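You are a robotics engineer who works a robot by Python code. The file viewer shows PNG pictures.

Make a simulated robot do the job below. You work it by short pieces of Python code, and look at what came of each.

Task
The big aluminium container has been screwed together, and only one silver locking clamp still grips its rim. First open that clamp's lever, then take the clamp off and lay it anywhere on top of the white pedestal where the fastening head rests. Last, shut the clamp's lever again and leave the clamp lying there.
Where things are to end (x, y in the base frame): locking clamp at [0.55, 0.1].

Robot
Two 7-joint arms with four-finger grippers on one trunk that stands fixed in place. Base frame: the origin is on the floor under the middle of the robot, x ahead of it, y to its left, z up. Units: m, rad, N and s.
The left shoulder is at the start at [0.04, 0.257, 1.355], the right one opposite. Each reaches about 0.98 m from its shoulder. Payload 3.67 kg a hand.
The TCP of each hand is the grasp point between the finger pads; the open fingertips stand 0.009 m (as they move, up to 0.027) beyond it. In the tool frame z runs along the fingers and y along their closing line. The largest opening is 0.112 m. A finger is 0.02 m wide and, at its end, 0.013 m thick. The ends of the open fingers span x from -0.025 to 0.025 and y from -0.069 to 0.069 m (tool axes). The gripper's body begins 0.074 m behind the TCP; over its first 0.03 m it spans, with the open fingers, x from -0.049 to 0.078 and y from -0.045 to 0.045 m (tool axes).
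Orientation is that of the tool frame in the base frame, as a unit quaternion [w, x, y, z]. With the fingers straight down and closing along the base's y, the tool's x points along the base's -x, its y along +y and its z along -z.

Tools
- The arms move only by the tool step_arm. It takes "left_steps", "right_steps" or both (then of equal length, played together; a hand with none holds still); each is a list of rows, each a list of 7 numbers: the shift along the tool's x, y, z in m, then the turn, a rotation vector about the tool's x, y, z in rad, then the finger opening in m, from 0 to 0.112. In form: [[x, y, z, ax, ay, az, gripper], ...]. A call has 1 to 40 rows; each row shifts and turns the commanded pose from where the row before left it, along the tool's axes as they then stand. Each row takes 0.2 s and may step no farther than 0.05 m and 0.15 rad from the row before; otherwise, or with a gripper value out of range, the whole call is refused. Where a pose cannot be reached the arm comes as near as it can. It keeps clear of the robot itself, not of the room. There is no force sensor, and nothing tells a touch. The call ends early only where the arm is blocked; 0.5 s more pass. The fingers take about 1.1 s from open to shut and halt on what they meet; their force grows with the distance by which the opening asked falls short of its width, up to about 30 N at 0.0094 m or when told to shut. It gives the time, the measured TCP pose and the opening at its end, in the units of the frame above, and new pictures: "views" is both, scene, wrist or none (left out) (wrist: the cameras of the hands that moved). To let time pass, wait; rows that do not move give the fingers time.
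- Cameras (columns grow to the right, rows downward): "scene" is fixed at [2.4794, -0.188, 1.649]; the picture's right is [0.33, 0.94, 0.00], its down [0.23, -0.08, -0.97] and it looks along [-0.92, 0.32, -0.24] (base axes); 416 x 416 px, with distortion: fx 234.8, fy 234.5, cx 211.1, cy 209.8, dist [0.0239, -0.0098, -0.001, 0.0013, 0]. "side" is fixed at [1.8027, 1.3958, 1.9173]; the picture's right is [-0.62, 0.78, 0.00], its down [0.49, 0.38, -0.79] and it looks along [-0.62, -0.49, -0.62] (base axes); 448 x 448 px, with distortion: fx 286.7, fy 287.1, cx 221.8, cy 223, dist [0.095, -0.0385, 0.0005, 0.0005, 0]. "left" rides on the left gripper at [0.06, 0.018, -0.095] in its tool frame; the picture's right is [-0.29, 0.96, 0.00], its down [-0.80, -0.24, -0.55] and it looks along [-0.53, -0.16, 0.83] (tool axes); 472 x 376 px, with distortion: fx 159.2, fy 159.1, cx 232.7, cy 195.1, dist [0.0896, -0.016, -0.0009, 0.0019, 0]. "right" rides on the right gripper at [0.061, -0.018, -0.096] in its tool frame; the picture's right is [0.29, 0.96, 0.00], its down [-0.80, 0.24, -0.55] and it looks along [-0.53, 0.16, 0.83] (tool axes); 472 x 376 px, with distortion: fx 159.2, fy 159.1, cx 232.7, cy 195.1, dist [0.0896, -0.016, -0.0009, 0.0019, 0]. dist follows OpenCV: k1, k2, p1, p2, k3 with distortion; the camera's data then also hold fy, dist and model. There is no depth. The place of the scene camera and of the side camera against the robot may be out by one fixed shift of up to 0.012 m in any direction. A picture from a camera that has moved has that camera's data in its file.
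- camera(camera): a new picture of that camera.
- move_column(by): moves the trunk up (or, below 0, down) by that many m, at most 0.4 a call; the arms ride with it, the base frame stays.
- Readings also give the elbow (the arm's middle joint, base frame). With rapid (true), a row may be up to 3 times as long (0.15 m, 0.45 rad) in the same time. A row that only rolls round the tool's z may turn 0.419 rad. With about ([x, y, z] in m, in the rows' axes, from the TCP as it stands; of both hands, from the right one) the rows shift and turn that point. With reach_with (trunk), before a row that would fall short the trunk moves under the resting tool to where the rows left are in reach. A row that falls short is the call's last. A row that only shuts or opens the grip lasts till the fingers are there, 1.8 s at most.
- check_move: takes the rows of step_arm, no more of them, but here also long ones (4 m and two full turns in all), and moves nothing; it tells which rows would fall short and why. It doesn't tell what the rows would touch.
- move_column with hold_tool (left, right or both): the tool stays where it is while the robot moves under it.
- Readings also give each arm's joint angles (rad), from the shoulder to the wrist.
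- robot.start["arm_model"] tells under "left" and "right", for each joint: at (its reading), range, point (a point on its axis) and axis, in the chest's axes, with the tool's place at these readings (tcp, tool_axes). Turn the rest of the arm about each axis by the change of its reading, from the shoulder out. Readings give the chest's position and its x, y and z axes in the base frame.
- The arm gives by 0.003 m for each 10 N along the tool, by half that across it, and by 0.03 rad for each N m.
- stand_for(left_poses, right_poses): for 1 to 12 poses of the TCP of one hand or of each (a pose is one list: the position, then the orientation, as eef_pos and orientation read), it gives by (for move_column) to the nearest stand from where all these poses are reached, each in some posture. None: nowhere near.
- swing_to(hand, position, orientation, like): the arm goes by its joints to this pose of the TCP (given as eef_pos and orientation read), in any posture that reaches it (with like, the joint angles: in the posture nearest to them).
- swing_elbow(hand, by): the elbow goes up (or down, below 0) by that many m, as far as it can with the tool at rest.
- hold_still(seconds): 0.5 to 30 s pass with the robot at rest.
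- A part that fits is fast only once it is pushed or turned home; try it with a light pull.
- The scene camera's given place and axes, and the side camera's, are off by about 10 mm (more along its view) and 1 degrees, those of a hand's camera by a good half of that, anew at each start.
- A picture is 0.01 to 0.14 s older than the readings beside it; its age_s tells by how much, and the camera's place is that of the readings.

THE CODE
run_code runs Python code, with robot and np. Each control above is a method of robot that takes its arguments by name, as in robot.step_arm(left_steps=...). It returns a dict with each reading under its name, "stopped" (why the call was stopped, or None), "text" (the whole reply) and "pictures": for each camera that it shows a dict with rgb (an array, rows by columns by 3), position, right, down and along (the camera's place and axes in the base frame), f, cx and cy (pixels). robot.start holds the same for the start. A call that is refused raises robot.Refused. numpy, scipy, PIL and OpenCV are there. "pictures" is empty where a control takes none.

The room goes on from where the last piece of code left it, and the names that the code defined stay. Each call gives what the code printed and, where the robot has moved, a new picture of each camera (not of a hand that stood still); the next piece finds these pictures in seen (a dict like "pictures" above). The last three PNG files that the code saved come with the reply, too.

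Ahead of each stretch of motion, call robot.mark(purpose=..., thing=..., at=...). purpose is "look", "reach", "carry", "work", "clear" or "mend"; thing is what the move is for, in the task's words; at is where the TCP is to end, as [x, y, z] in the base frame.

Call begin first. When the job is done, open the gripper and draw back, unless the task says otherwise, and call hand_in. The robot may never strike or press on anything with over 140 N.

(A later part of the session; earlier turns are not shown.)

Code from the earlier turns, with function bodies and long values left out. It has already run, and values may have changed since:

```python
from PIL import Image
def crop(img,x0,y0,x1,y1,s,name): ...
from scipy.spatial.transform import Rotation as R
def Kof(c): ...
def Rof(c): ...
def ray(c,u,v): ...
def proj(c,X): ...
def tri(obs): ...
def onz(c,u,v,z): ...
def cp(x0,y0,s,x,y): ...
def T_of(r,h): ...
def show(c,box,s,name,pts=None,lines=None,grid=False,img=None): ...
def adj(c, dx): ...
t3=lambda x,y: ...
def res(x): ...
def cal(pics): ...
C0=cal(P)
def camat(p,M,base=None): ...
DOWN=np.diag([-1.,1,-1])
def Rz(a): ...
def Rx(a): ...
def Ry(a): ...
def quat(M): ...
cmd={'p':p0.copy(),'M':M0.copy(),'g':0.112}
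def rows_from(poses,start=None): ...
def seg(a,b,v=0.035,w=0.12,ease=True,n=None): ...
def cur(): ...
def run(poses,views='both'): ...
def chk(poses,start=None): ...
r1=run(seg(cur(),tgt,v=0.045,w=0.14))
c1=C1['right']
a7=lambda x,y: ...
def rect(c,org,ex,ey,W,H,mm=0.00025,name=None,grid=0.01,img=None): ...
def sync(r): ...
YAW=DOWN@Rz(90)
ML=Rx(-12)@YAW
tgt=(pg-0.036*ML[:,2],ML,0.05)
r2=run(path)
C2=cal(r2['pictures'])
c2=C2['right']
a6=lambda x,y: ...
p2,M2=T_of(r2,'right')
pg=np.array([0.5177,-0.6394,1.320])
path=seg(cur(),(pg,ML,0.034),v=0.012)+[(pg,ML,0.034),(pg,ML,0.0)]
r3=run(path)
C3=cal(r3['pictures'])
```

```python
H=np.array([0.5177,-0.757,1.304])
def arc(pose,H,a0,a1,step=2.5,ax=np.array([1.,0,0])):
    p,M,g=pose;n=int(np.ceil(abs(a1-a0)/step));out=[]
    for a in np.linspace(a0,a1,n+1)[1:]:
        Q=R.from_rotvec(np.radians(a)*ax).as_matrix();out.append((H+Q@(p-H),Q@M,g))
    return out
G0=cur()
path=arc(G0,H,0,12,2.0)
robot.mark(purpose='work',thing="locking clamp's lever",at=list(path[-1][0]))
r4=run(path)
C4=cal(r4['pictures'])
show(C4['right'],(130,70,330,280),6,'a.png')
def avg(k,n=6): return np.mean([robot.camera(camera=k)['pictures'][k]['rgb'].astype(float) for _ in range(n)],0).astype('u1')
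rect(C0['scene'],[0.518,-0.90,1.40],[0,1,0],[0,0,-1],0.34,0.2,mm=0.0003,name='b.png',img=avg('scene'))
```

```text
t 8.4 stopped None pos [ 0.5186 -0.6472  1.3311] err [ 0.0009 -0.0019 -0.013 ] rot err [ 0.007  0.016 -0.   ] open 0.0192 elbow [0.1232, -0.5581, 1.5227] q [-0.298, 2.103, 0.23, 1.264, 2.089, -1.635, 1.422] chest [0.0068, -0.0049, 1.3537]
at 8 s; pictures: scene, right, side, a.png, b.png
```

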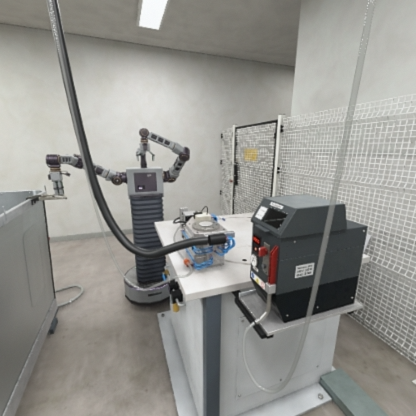

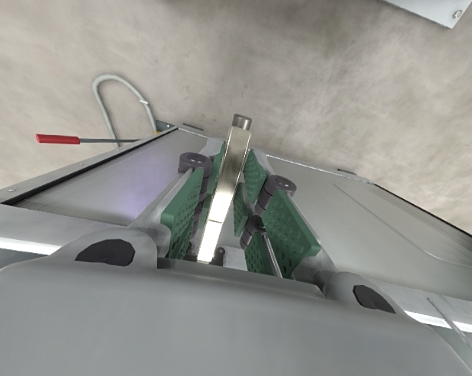

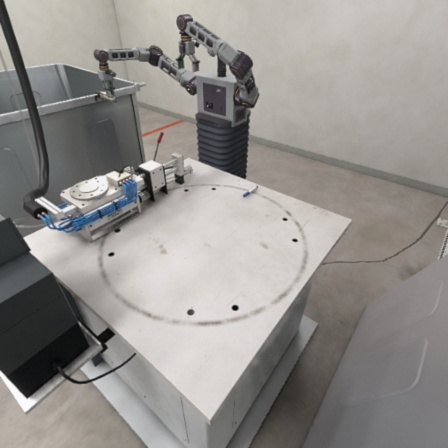

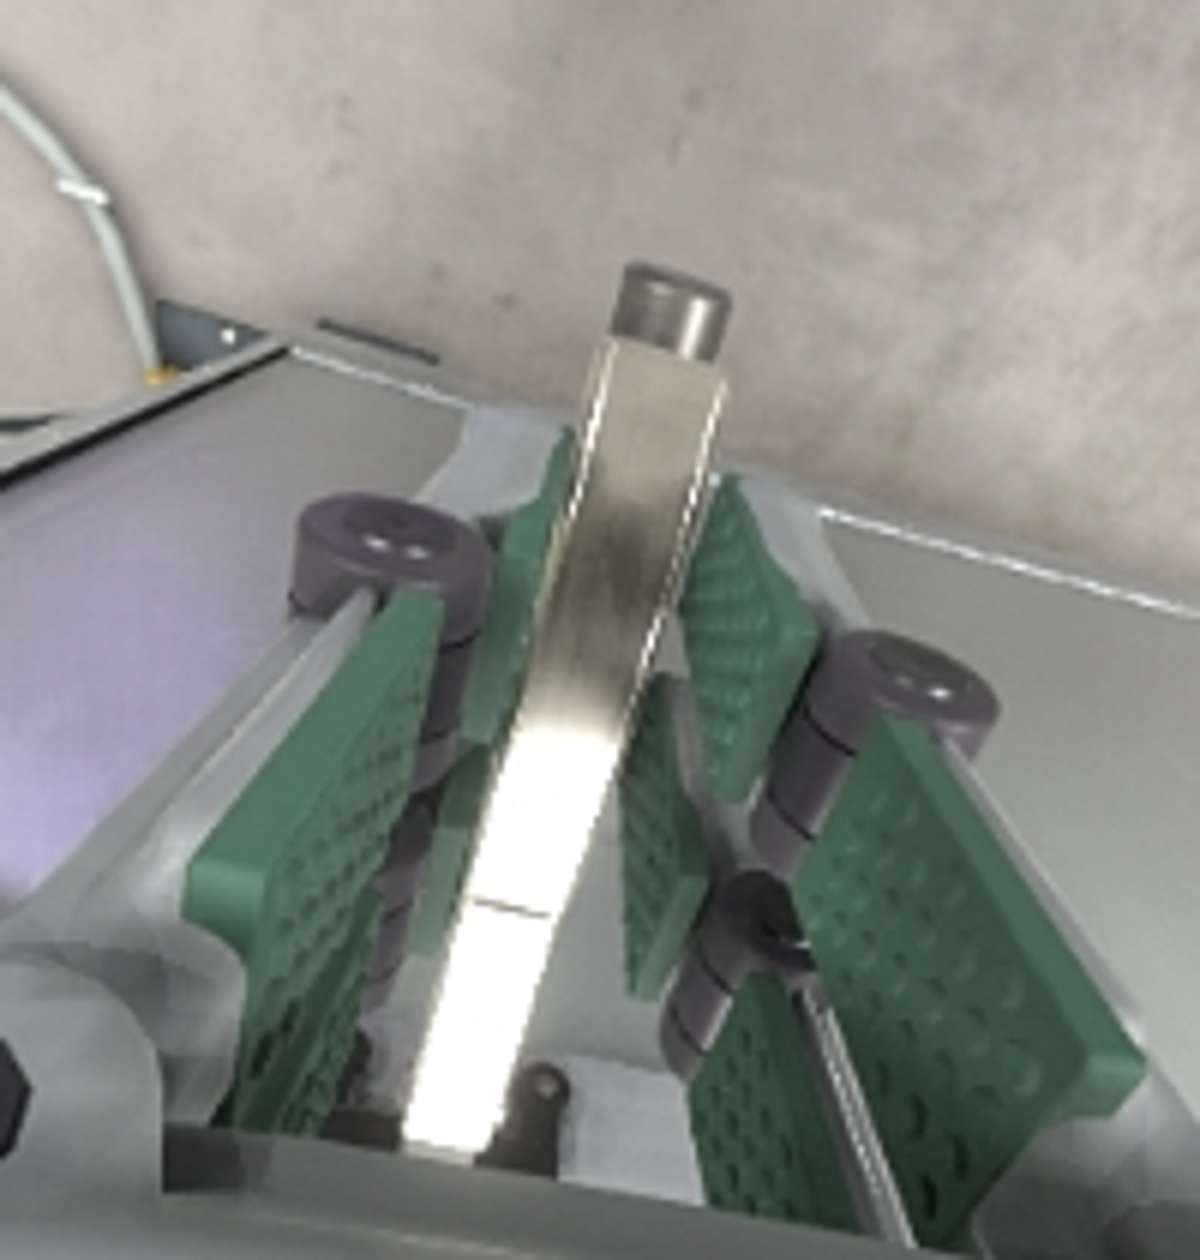

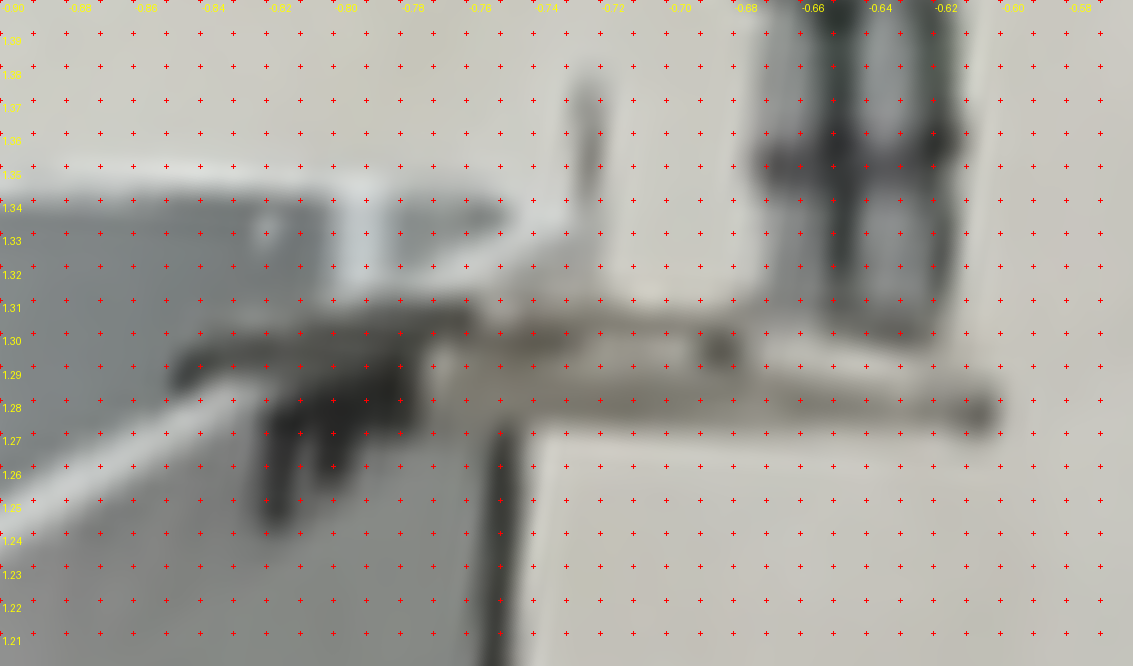

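```python
c3,c4=C3['right'],C4['right'];b6=lambda x,y:cp(130,70,6,x,y)
F={}
for n,u,v,w in [('end near',(1105,422),(636,374),(598,371)),('end far',(1139,492),(748,405),(740,408)),('tip near',(235,770),(452,1143),(396,1150)),('tip far',(275,797),(499,1148),(458,1160)),('junc near',(452,735),(478,1030),(415,1080)),('junc far',(505,771),(550,1040),(497,1094)),('kink near',None,(524,853),(462,898)),('kink far',None,(600,865),(556,913)),('pad2',None,(607,972),(561,990)),('knob',(1132,370),(702,340),(675,325))]:
    obs=([(c1,*a7(*u))] if u else [])+[(c2,*a6(*v)),(c3,*b6(*w))]
    F[n]=tri(obs)[0];print(n,tri(obs))
show(c4,(130,70,330,280),6,'a.png',list(F.values()))
show(c3,(130,70,330,280),6,'b.png',list(F.values()))
print(r3['text']);print(r4['text'])
```

```text
end near (array([ 0.5094, -0.6121,  1.2938]), [0.0007, 0.0006, 0.0002])
end far (array([ 0.5261, -0.612 ,  1.293 ]), [0.0012, 0.001, 0.0005])
tip near (array([ 0.5112, -0.8432,  1.2971]), [0.0017, 0.0028, 0.0043])
tip far (array([ 0.5274, -0.8509,  1.2937]), [0.0024, 0.0027, 0.0043])
junc near (array([ 0.5097, -0.7545,  1.3138]), [0.0003, 0.0003, 0.0001])
junc far (array([ 0.5266, -0.7562,  1.3124]), [0.0001, 0.0003, 0.0004])
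kink near (array([ 0.5097, -0.6989,  1.3077]), [0.0004, 0.0004])
kink far (array([ 0.5247, -0.695 ,  1.3096]), [0.0002, 0.0002])
pad2 (array([ 0.5434, -0.7947,  1.2627]), [0.0002, 0.0002])
knob (array([ 0.5179, -0.6113,  1.2742]), [0.0008, 0.0002, 0.0006])
time_s: 6.8
left_eef_pos: [0.3516, -0.0114, 1.5391]
left_orientation: [-0.002, -0.001, 1.0, 0.0]
left_opening: 0.1121
left_joint angles: [2.297, 0.351, -1.332, 1.583, -0.822, 1.972, -1.663]
left_elbow: [0.2889, 0.3465, 1.588]
right_eef_pos: [0.5186, -0.6394, 1.3203]
right_orientation: [0.072, 0.704, 0.703, -0.077]
right_opening: 0.0192
right_joint angles: [-0.234, 2.143, 0.15, 1.433, 1.927, -1.536, 1.546]
right_elbow: [0.1153, -0.5494, 1.5374]
right joints allow a turn about the tool's z of: [1.571, -4.538]
trunk travel left (down, up): [-0.475, 0.039]
chest position: [0.0041, -0.0029, 1.3529]
chest axes: [[1.0, -0.0002, -0.0032], [0.0002, 1.0, 0.0021], [0.0032, -0.0021, 1.0]]
time_s: 8.4
left_eef_pos: [0.3529, -0.0127, 1.5381]
left_orientation: [-0.002, -0.001, 1.0, 0.001]
left_opening: 0.1121
left_joint angles: [2.297, 0.356, -1.33, 1.59, -0.819, 1.972, -1.66]
left_elbow: [0.29, 0.3479, 1.5843]
right_eef_pos: [0.5186, -0.6472, 1.3311]
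right_orientation: [-0.008, 0.707, 0.707, -0.003]
right_opening: 0.0192
right_joint angles: [-0.298, 2.103, 0.23, 1.264, 2.089, -1.635, 1.422]
right_elbow: [0.1232, -0.5581, 1.5227]
right joints allow a turn about the tool's z of: [1.745, -4.363]
trunk travel left (down, up): [-0.475, 0.039]
chest position: [0.0068, -0.0049, 1.3537]
chest axes: [[1.0, 0.0, -0.0052], [0.0001, 1.0, 0.004], [0.0052, -0.004, 1.0]]
at 8 s; pictures: a.png, b.png
```

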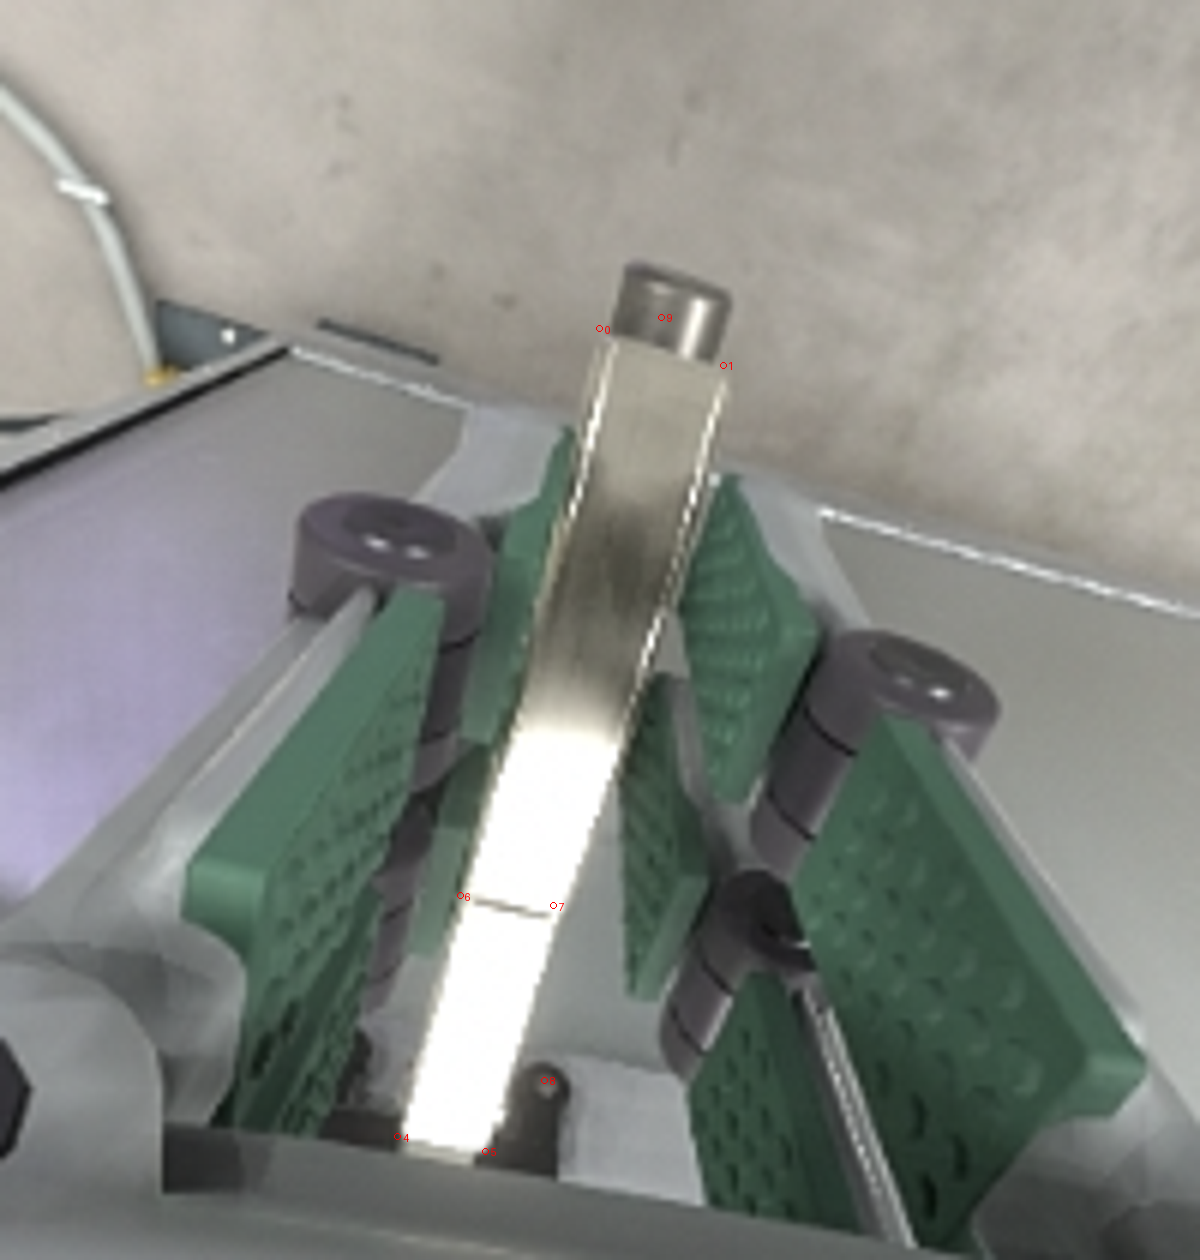

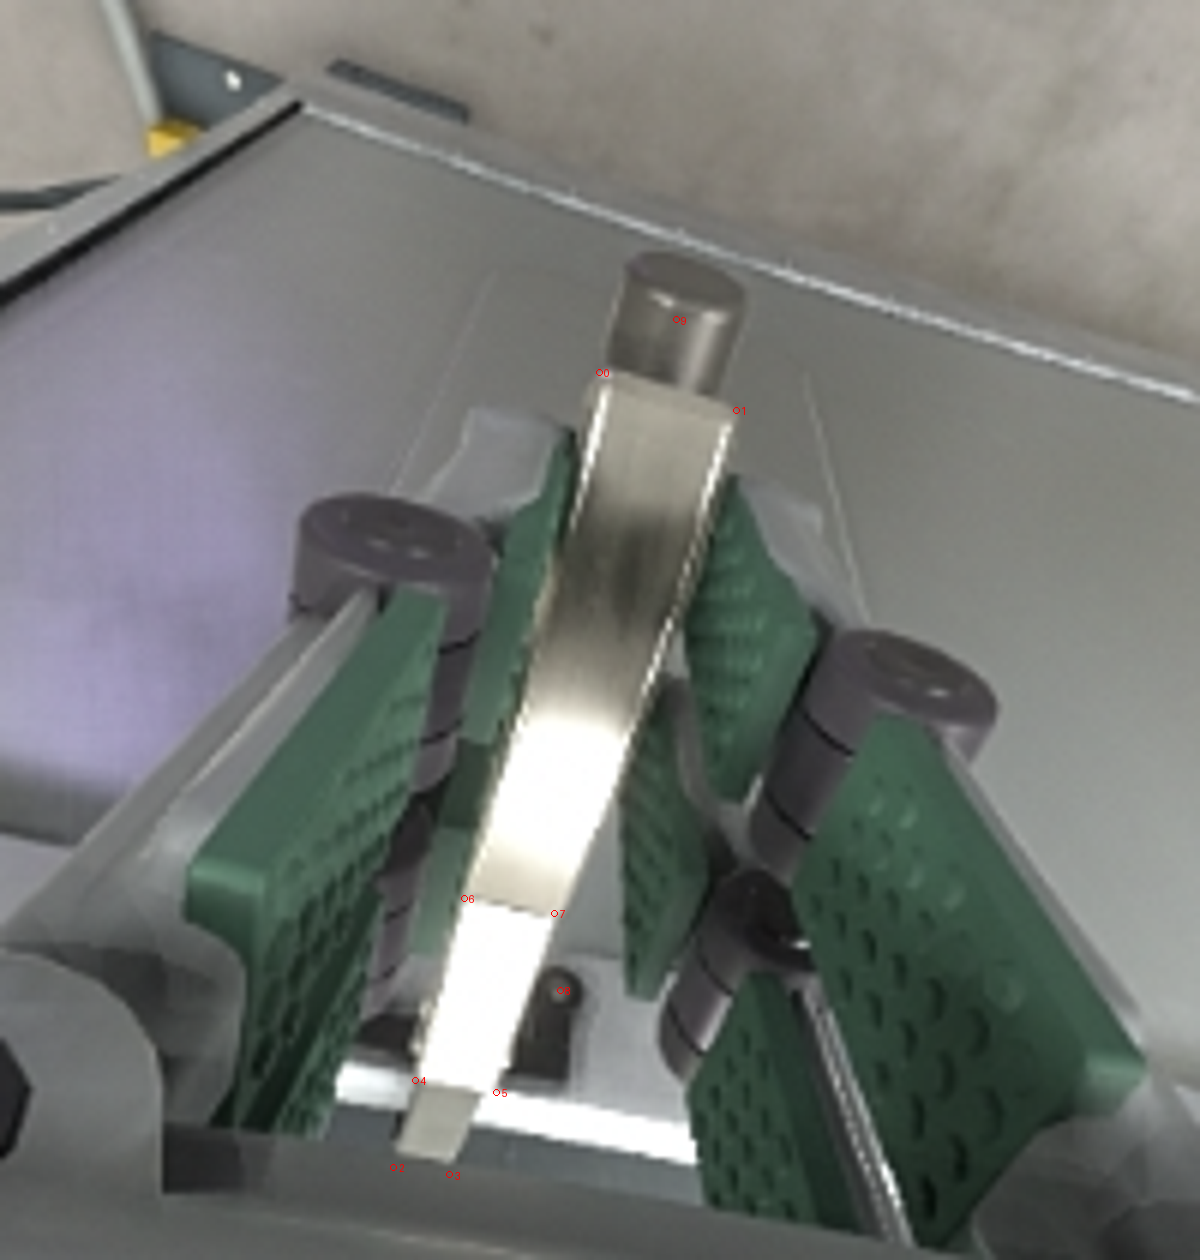

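```python
def big(c,box,s,name,gam=1.0,img=None):
    x0,y0,x1,y1=box;a=(c['rgb'] if img is None else img)[y0:y1,x0:x1].astype(float)/255
    Image.fromarray((a**gam*255).astype('u1')).resize(((x1-x0)*s,(y1-y0)*s),Image.LANCZOS).save(name)
big(c1,(148,155,228,210),16,'a.png',0.7)
big(c1,(210,128,295,195),15,'b.png',1.3)
big(c2,(178,200,232,256),18,'c.png',0.8)
p3,M3=T_of(r3,'right')
for u,xx in [((572,430),.025),((735,475),.025)]:
    o,d=ray(c3,*b6(*u));o=M3.T@(o-p3);d=M3.T@d
    print(xx,(o+d*(xx-o[0])/d[0]).round(4))
```

```text
0.025 [ 0.025  -0.0105  0.021 ]
0.025 [0.025  0.0103 0.0222]
at 8 s; pictures: a.png, b.png, c.png
```

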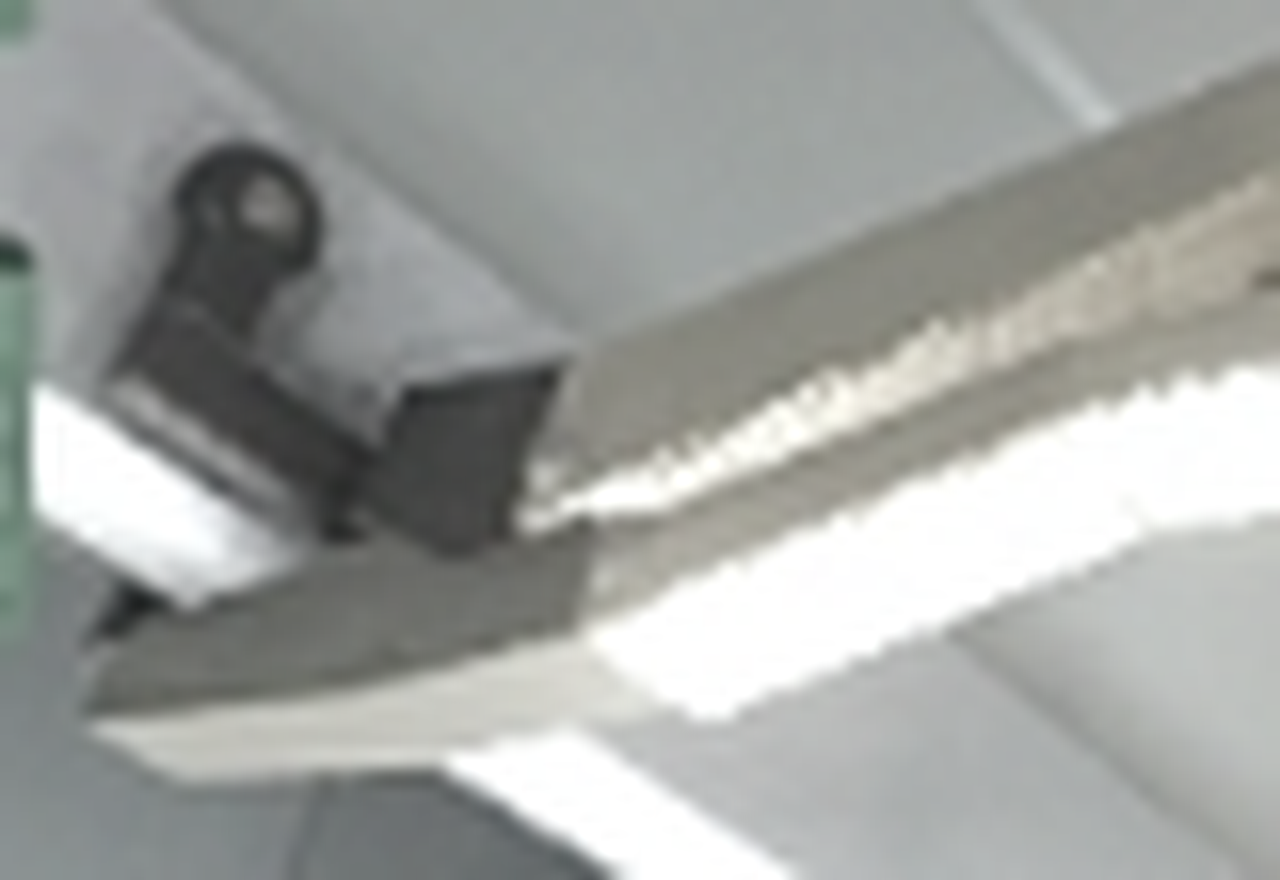

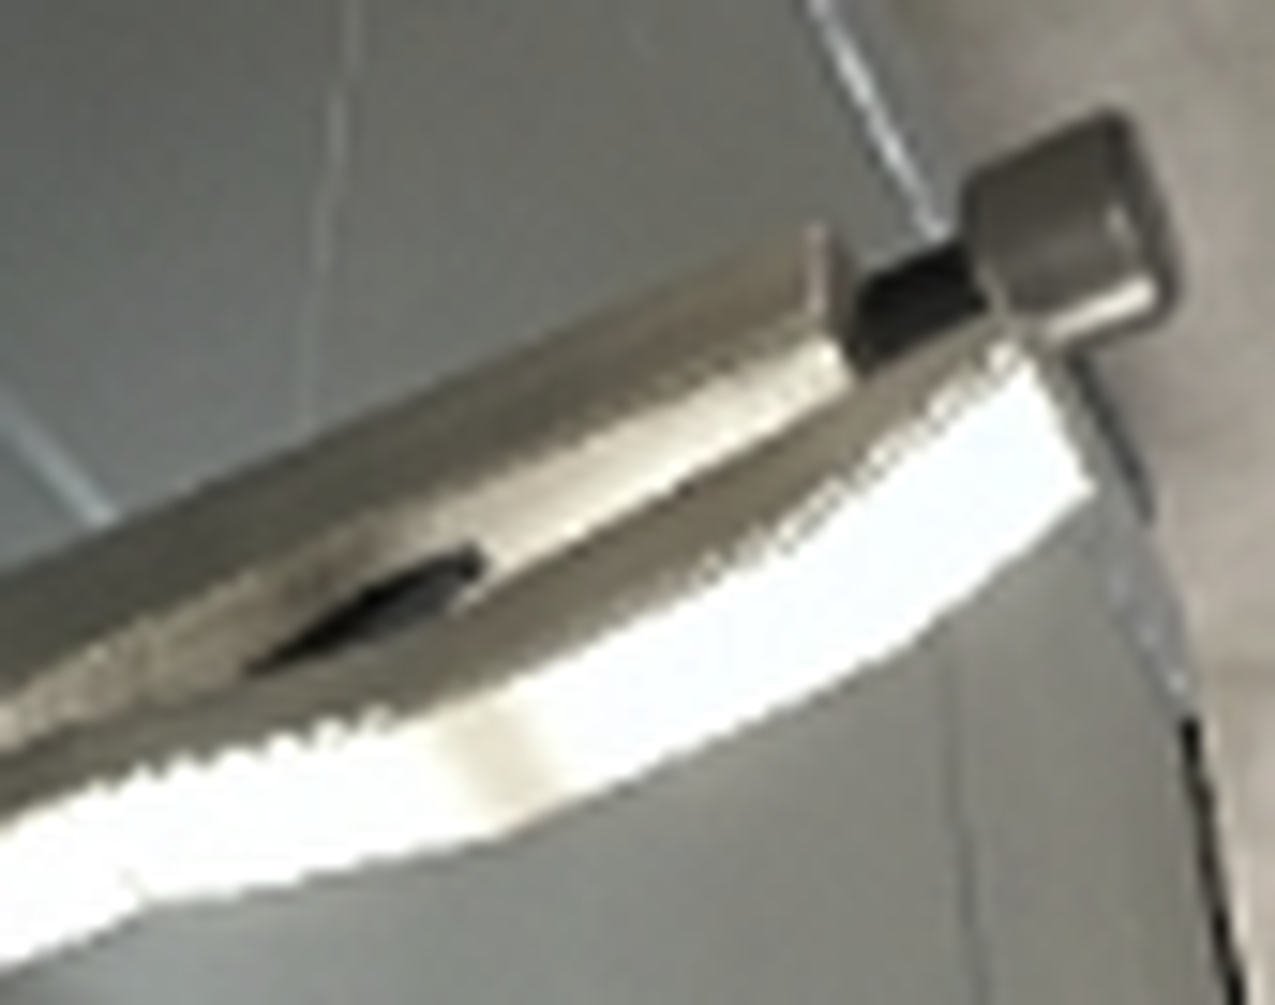

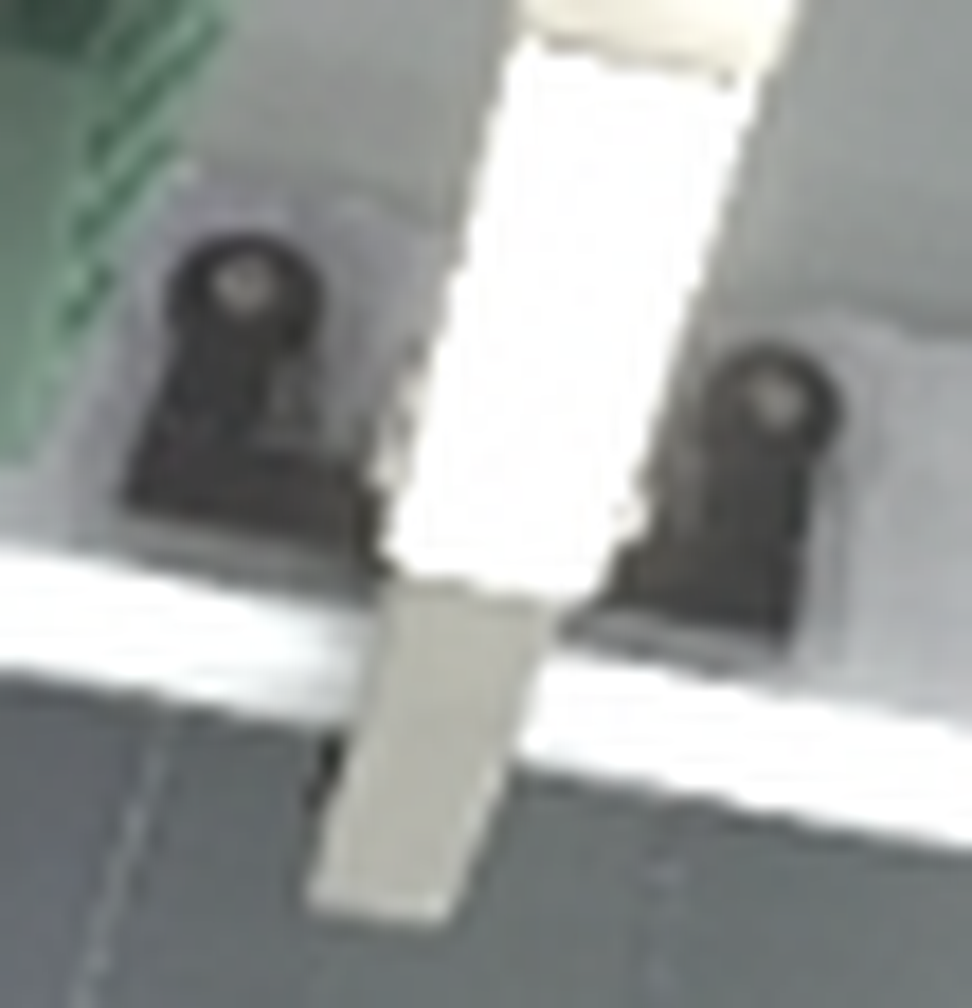

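```python
rect(c1,[0.5088,-0.86,1.33],[0,1,0],[0,0,-1],0.28,0.09,mm=0.0002,name='a.png')
print('rivet',tri([(c1,*cp(148,155,16,545,475)),(c2,*cp(178,200,18,385,470))]))
def lowgrasp(phi,A=np.array([0.5177,-0.611,1.2845]),s=0.042):
    M=Rx(phi)@YAW
    return A+(s-0.026)*M[:,2]+0.025*M[:,0],M
H2=np.array([0.5177,-0.768,1.288])
st={'p':T_of(r4,'right')[0],'M':T_of(r4,'right')[1]}
for phi in (-75,-85):
    p,M=lowgrasp(phi);print(p)
    path=seg((st['p'],st['M'],0.045),(p,M,0.045),w=0.14)+arc((p,M,0),H2,0,-45,5)
    print(len(path));chk(path,st)
```

```text
rivet (array([ 0.5071, -0.7666,  1.295 ]), [0.0025, 0.0025])
[ 0.5177     -0.61998434  1.25621075]
22
right hand would fall short: row 22 (row 22: joint 1, 2 at its end (1 is at the shoulder); short by 0.013 m and 0.087 rad; another posture of the arm reaches the last pose; with reach_with the robot looks for a place from which the rows are in reach)
[ 0.5177     -0.62476022  1.25820064]
24
right hand would fall short: row 22, 23, 24 (row 22: joint 1, 2, 6 at its end (1 is at the shoulder); short by 0.004 m and 0.035 rad; another posture of the arm reaches the last pose; with reach_with the robot looks for a place from which the rows are in reach)
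at 8 s; pictures: scene, side, a.png
```

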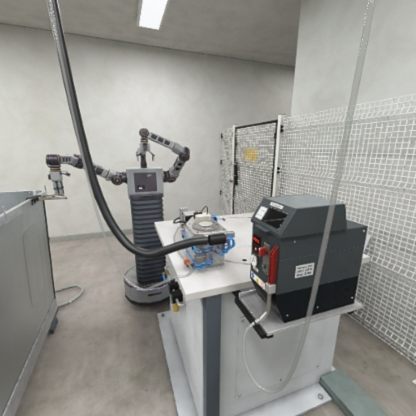

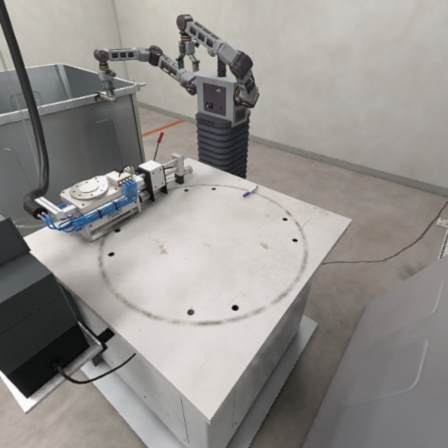

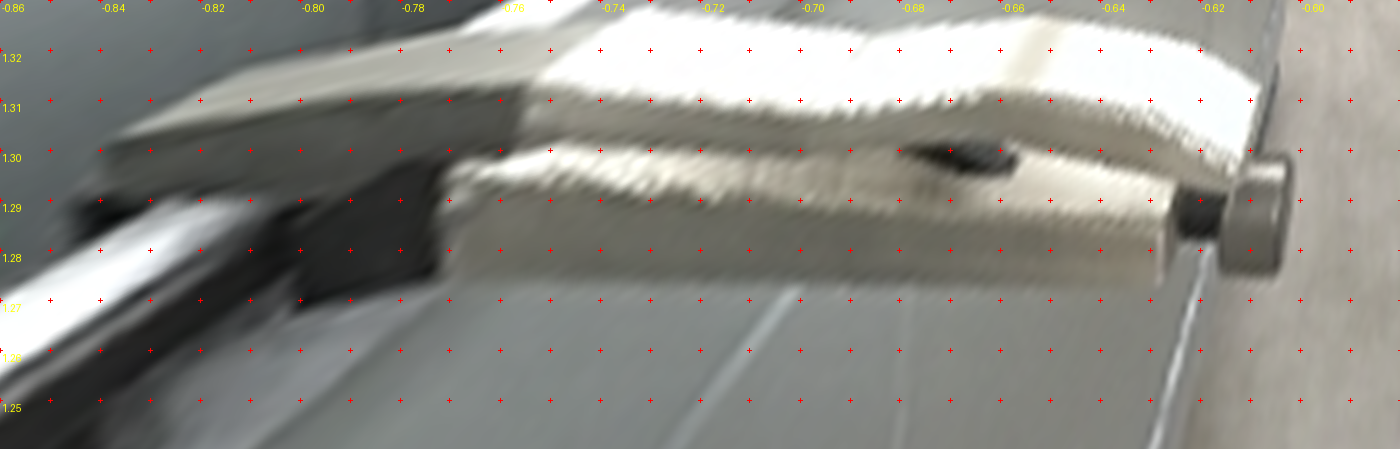

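```python
pl,MLo=lowgrasp(-80,A=np.array([0.5177,-0.611,1.286]))
robot.mark(purpose='mend',thing="locking clamp's lever",at=list(pl))
p4,M4=T_of(r4,'right')
pa=cmd['p']+np.array([0,0,-0.011]);Ma=cmd['M']
path=[(cmd['p']+np.array([0,0,-0.006]),Ma,0.0),(pa,Ma,0.0),(pa,Ma,0.044)]+seg((pa,Ma,0.044),(pl,MLo,0.044),w=0.14)
chk(path)
r5=run(path)
C5=cal(r5['pictures']);c5=C5['right']
show(c5,(130,90,330,280),6,'a.png',list(F.values()))
```

```text
every row is in reach
t 12.6 stopped None pos [ 0.5186 -0.6234  1.2599] err [ 0.0009 -0.001   0.0013] rot err [ 0.006  0.001 -0.008] open 0.0437 elbow [0.2089, -0.4987, 1.5451] q [-0.604, 2.367, 0.129, 1.871, 0.972, -1.752, 2.342] chest [0.0051, -0.0024, 1.3545]
at 13 s; pictures: scene, right, side, a.png
```

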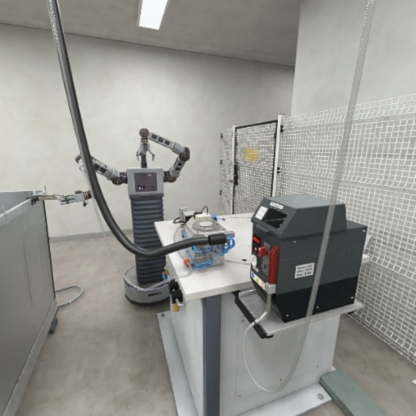

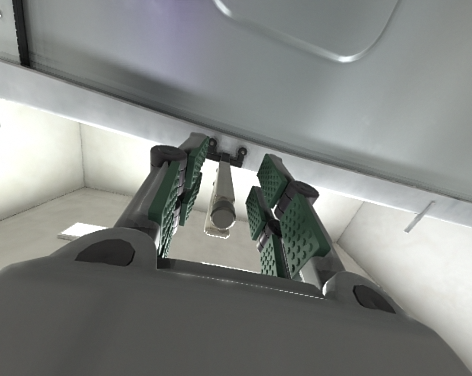

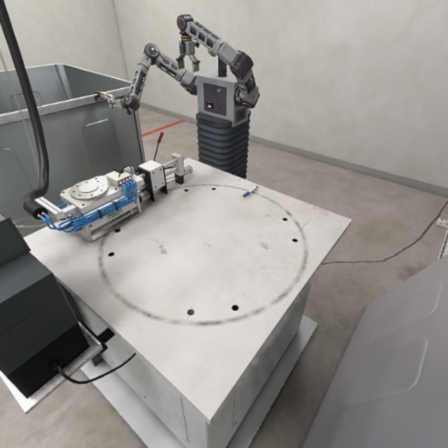

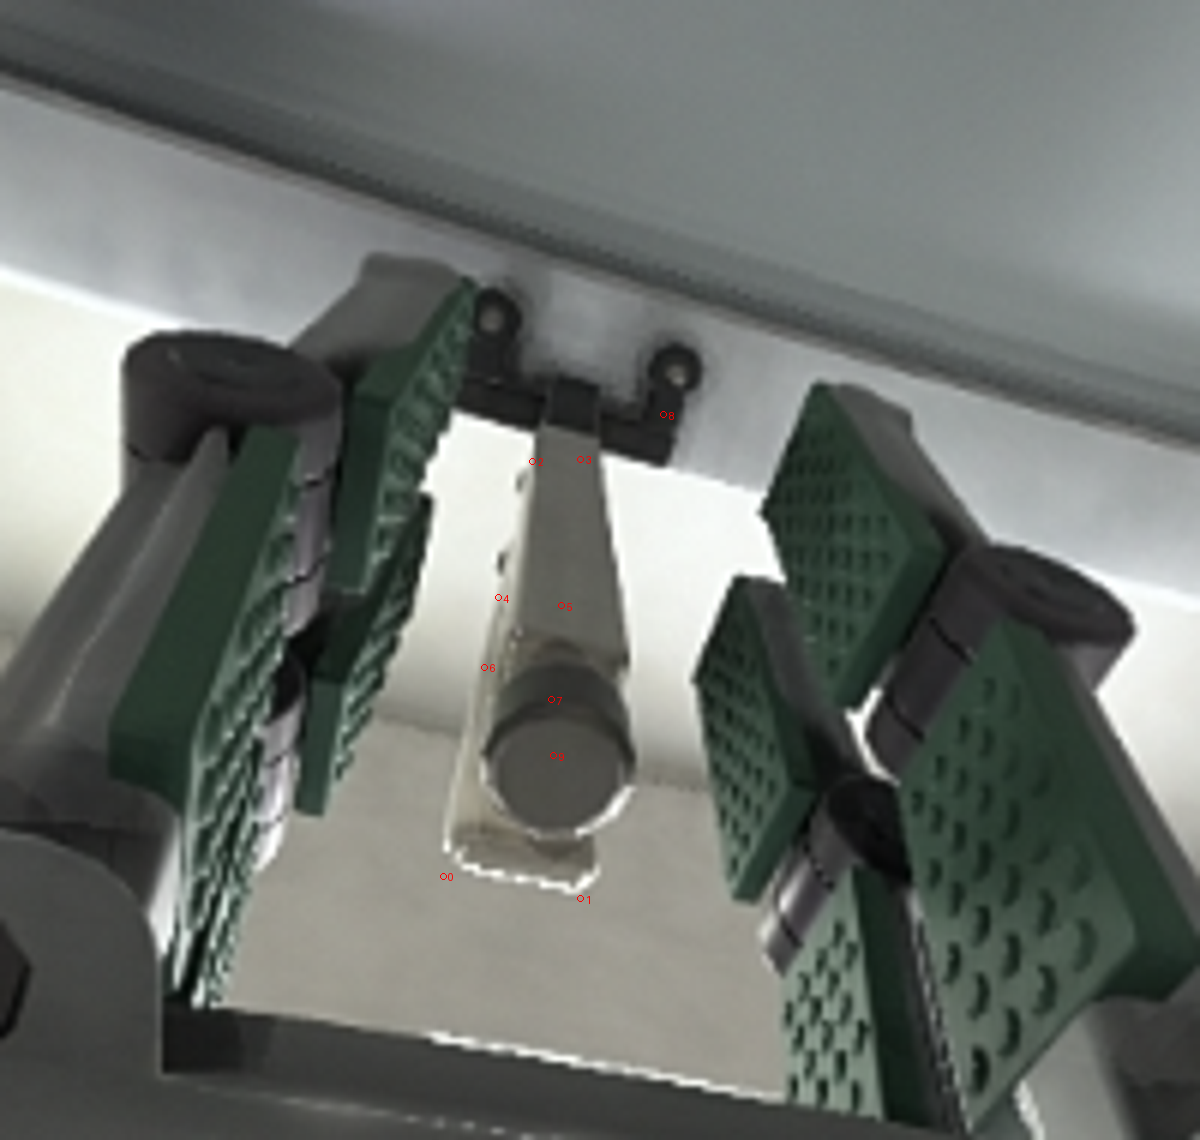

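```python
pl2=cmd['p']+np.array([0,0,-0.003])
robot.mark(purpose='reach',thing="locking clamp's lever",at=list(pl2))
r6=run([(pl2,MLo,0.036),(pl2,MLo,0.0)],views='wrist')
C6=cal(r6['pictures']);c6=C6['right']
show(c6,(130,90,330,280),6,'a.png')
if r6['right_opening']>0.008:
    G1=cur();path=arc(G1,H2,0,-4,1.0)
    robot.mark(purpose='work',thing="locking clamp's lever",at=list(path[-1][0]))
    r7=run(path)
    C7=cal(r7['pictures']);c7=C7['right']
    show(c7,(130,90,330,280),6,'b.png')
    rect(C0['scene'],[0.518,-0.90,1.40],[0,1,0],[0,0,-1],0.34,0.2,mm=0.0003,name='c.png',img=avg('scene'))
```

```text
t 13.2 stopped None pos [ 0.5185 -0.6252  1.2565] err [ 0.0008 -0.0028  0.0009] rot err [ 0.005  0.004 -0.007] open 0.0171 elbow [0.212, -0.4983, 1.5435] q [-0.614, 2.365, 0.131, 1.866, 0.972, -1.751, 2.346] chest [0.0047, -0.0027, 1.3545]
t 14.3 stopped None pos [ 0.5196 -0.6255  1.2533] err [ 0.0019 -0.0005  0.0078] rot err [-0.011 -0.003 -0.012] open 0.0171 elbow [0.2278, -0.4922, 1.5416] q [-0.675, 2.395, 0.124, 1.847, 0.934, -1.785, 2.395] chest [0.0031, -0.0021, 1.3549]
at 14 s; pictures: scene, right, side, a.png, b.png, c.png
```

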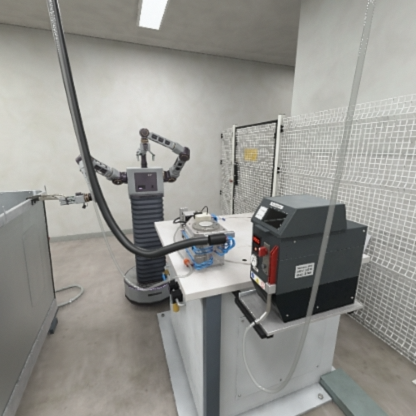

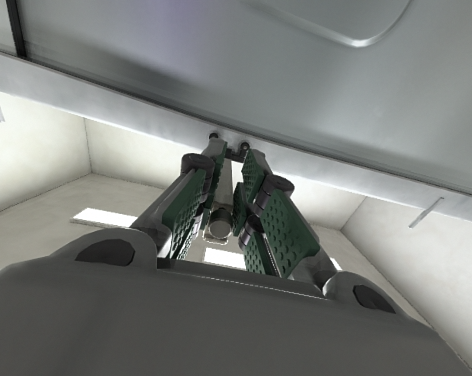

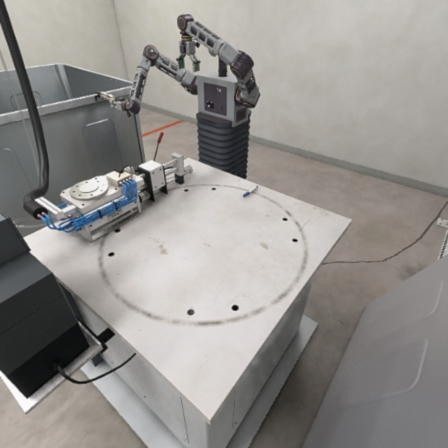

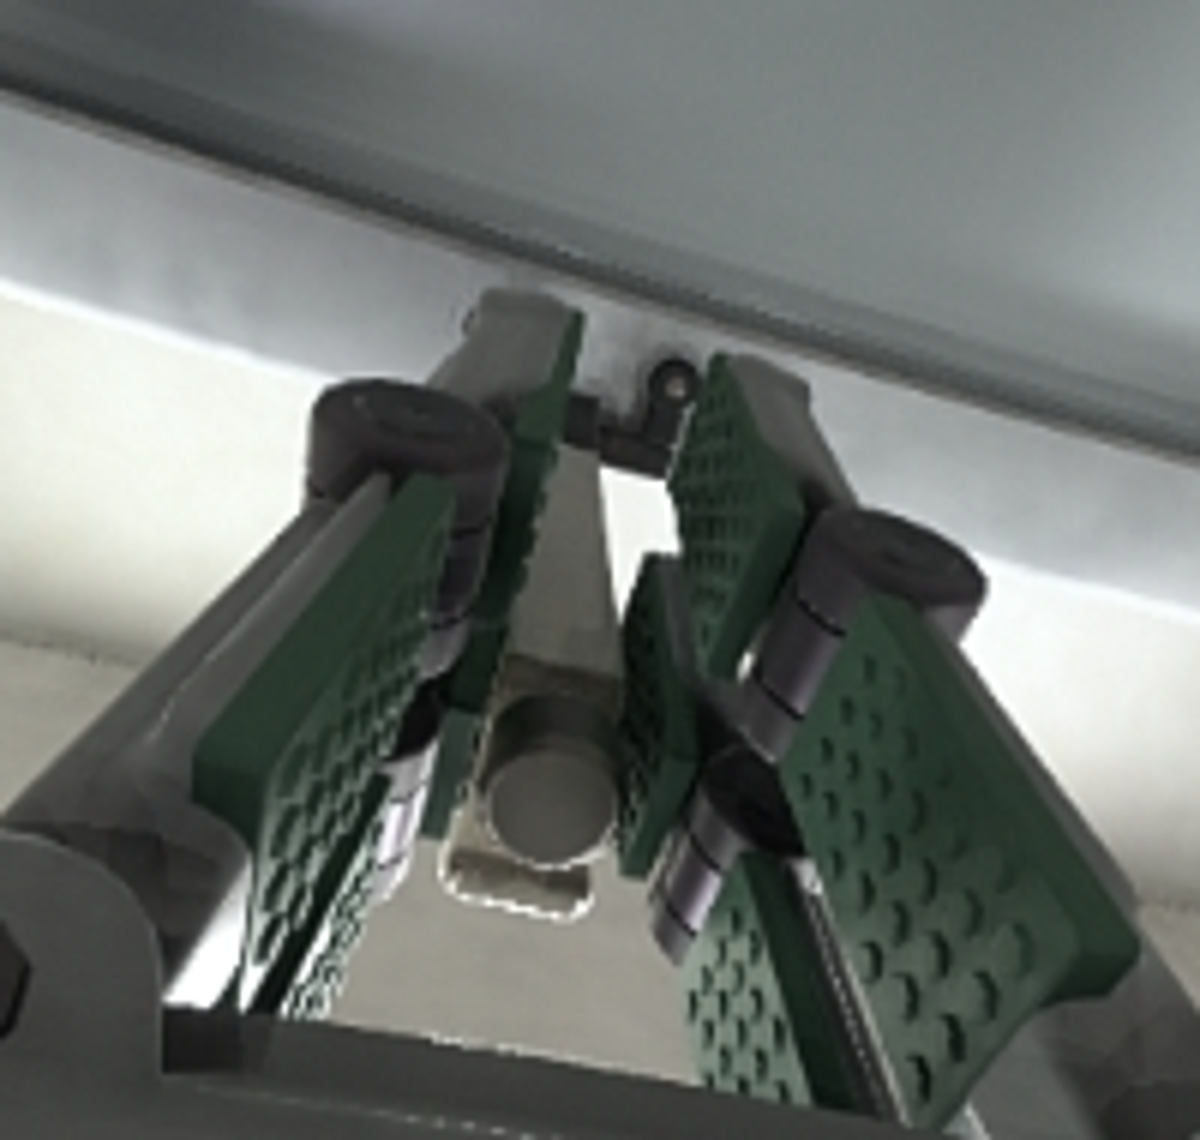

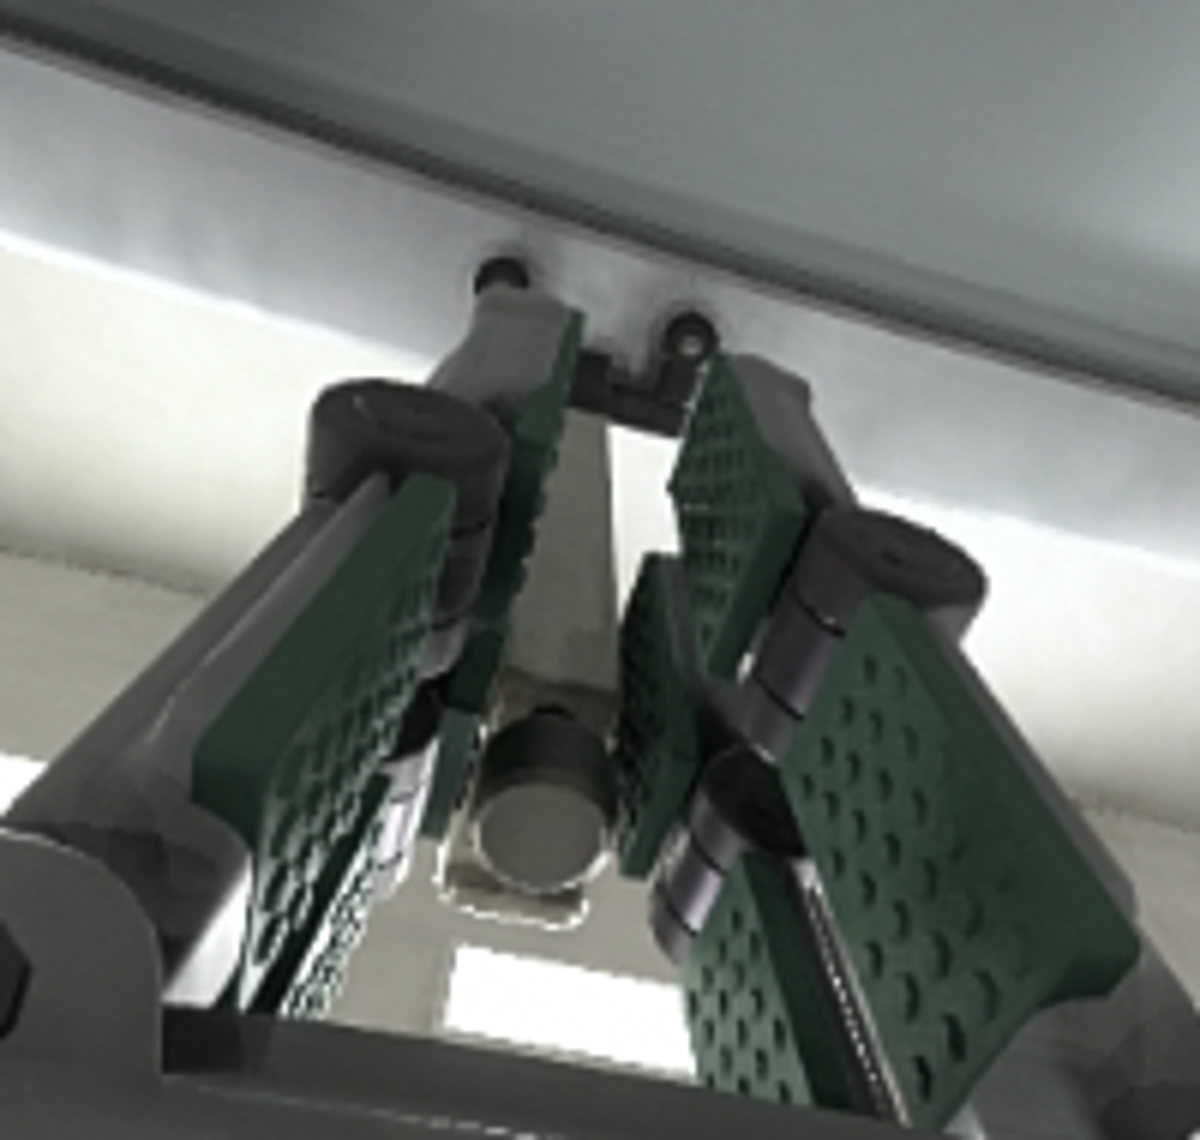

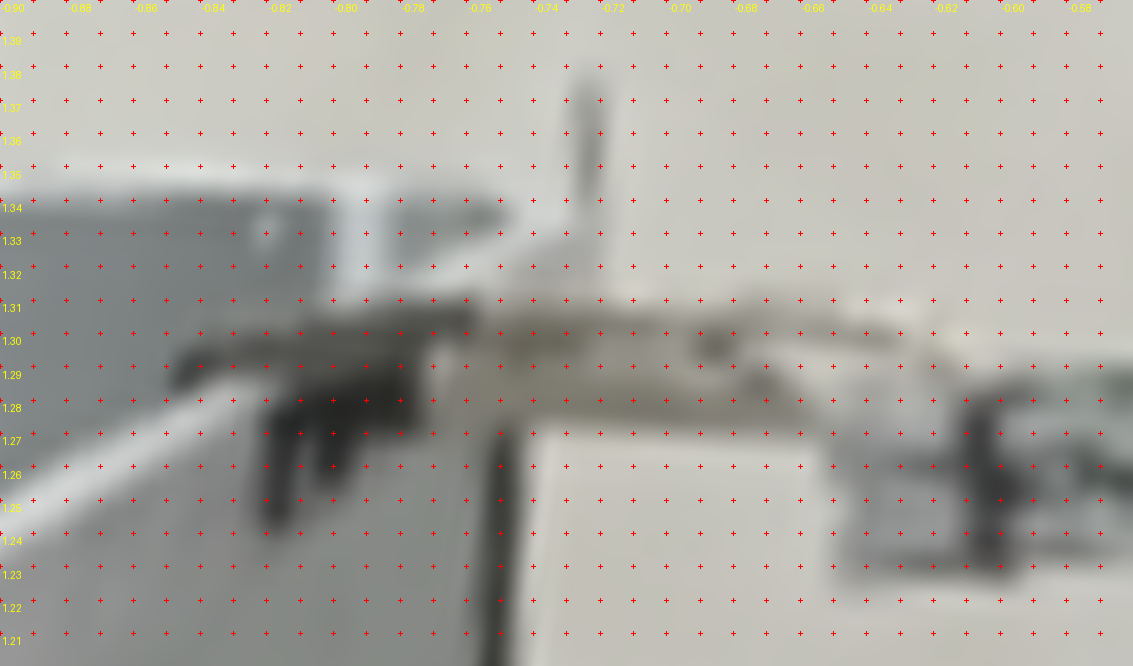

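```python
d6=lambda x,y:cp(130,90,6,x,y)
def ony(c,u,y):
    o,d=ray(c,*u);return (o+d*(y-o[1])/d[1]).round(4)
for nm,c,k,e,h,pd in [('c5',c5,(558,778),(518,878),(570,652),(678,372)),('c6',c6,(551,806),(515,908),(560,664),(675,386)),('c7',c7,(539,838),(511,917),(555,678),(690,342))]:
    print(nm,'knob',ony(c,d6(*k),-0.604),'upper end',ony(c,d6(*e),-0.612),'lower end',ony(c,d6(*h),-0.629),'pad',ony(c,d6(*pd),-0.806))
big(c6,(190,185,250,255),14,'a.png',0.7);big(c7,(190,185,250,255),14,'b.png',0.7);big(c5,(190,130,255,250),10,'c.png',0.7)
```

```text
c5 knob [ 0.5181 -0.604   1.2725] upper end [ 0.518  -0.612   1.2919] lower end [ 0.5183 -0.629   1.2691] pad [ 0.5454 -0.806   1.2516]
c6 knob [ 0.5178 -0.604   1.2725] upper end [ 0.5183 -0.612   1.2925] lower end [ 0.5172 -0.629   1.268 ] pad [ 0.5452 -0.806   1.2531]
c7 knob [ 0.5177 -0.604   1.2728] upper end [ 0.5183 -0.612   1.2923] lower end [ 0.5169 -0.629   1.2677] pad [ 0.5446 -0.806   1.2526]
at 14 s; pictures: a.png, b.png, c.png
```

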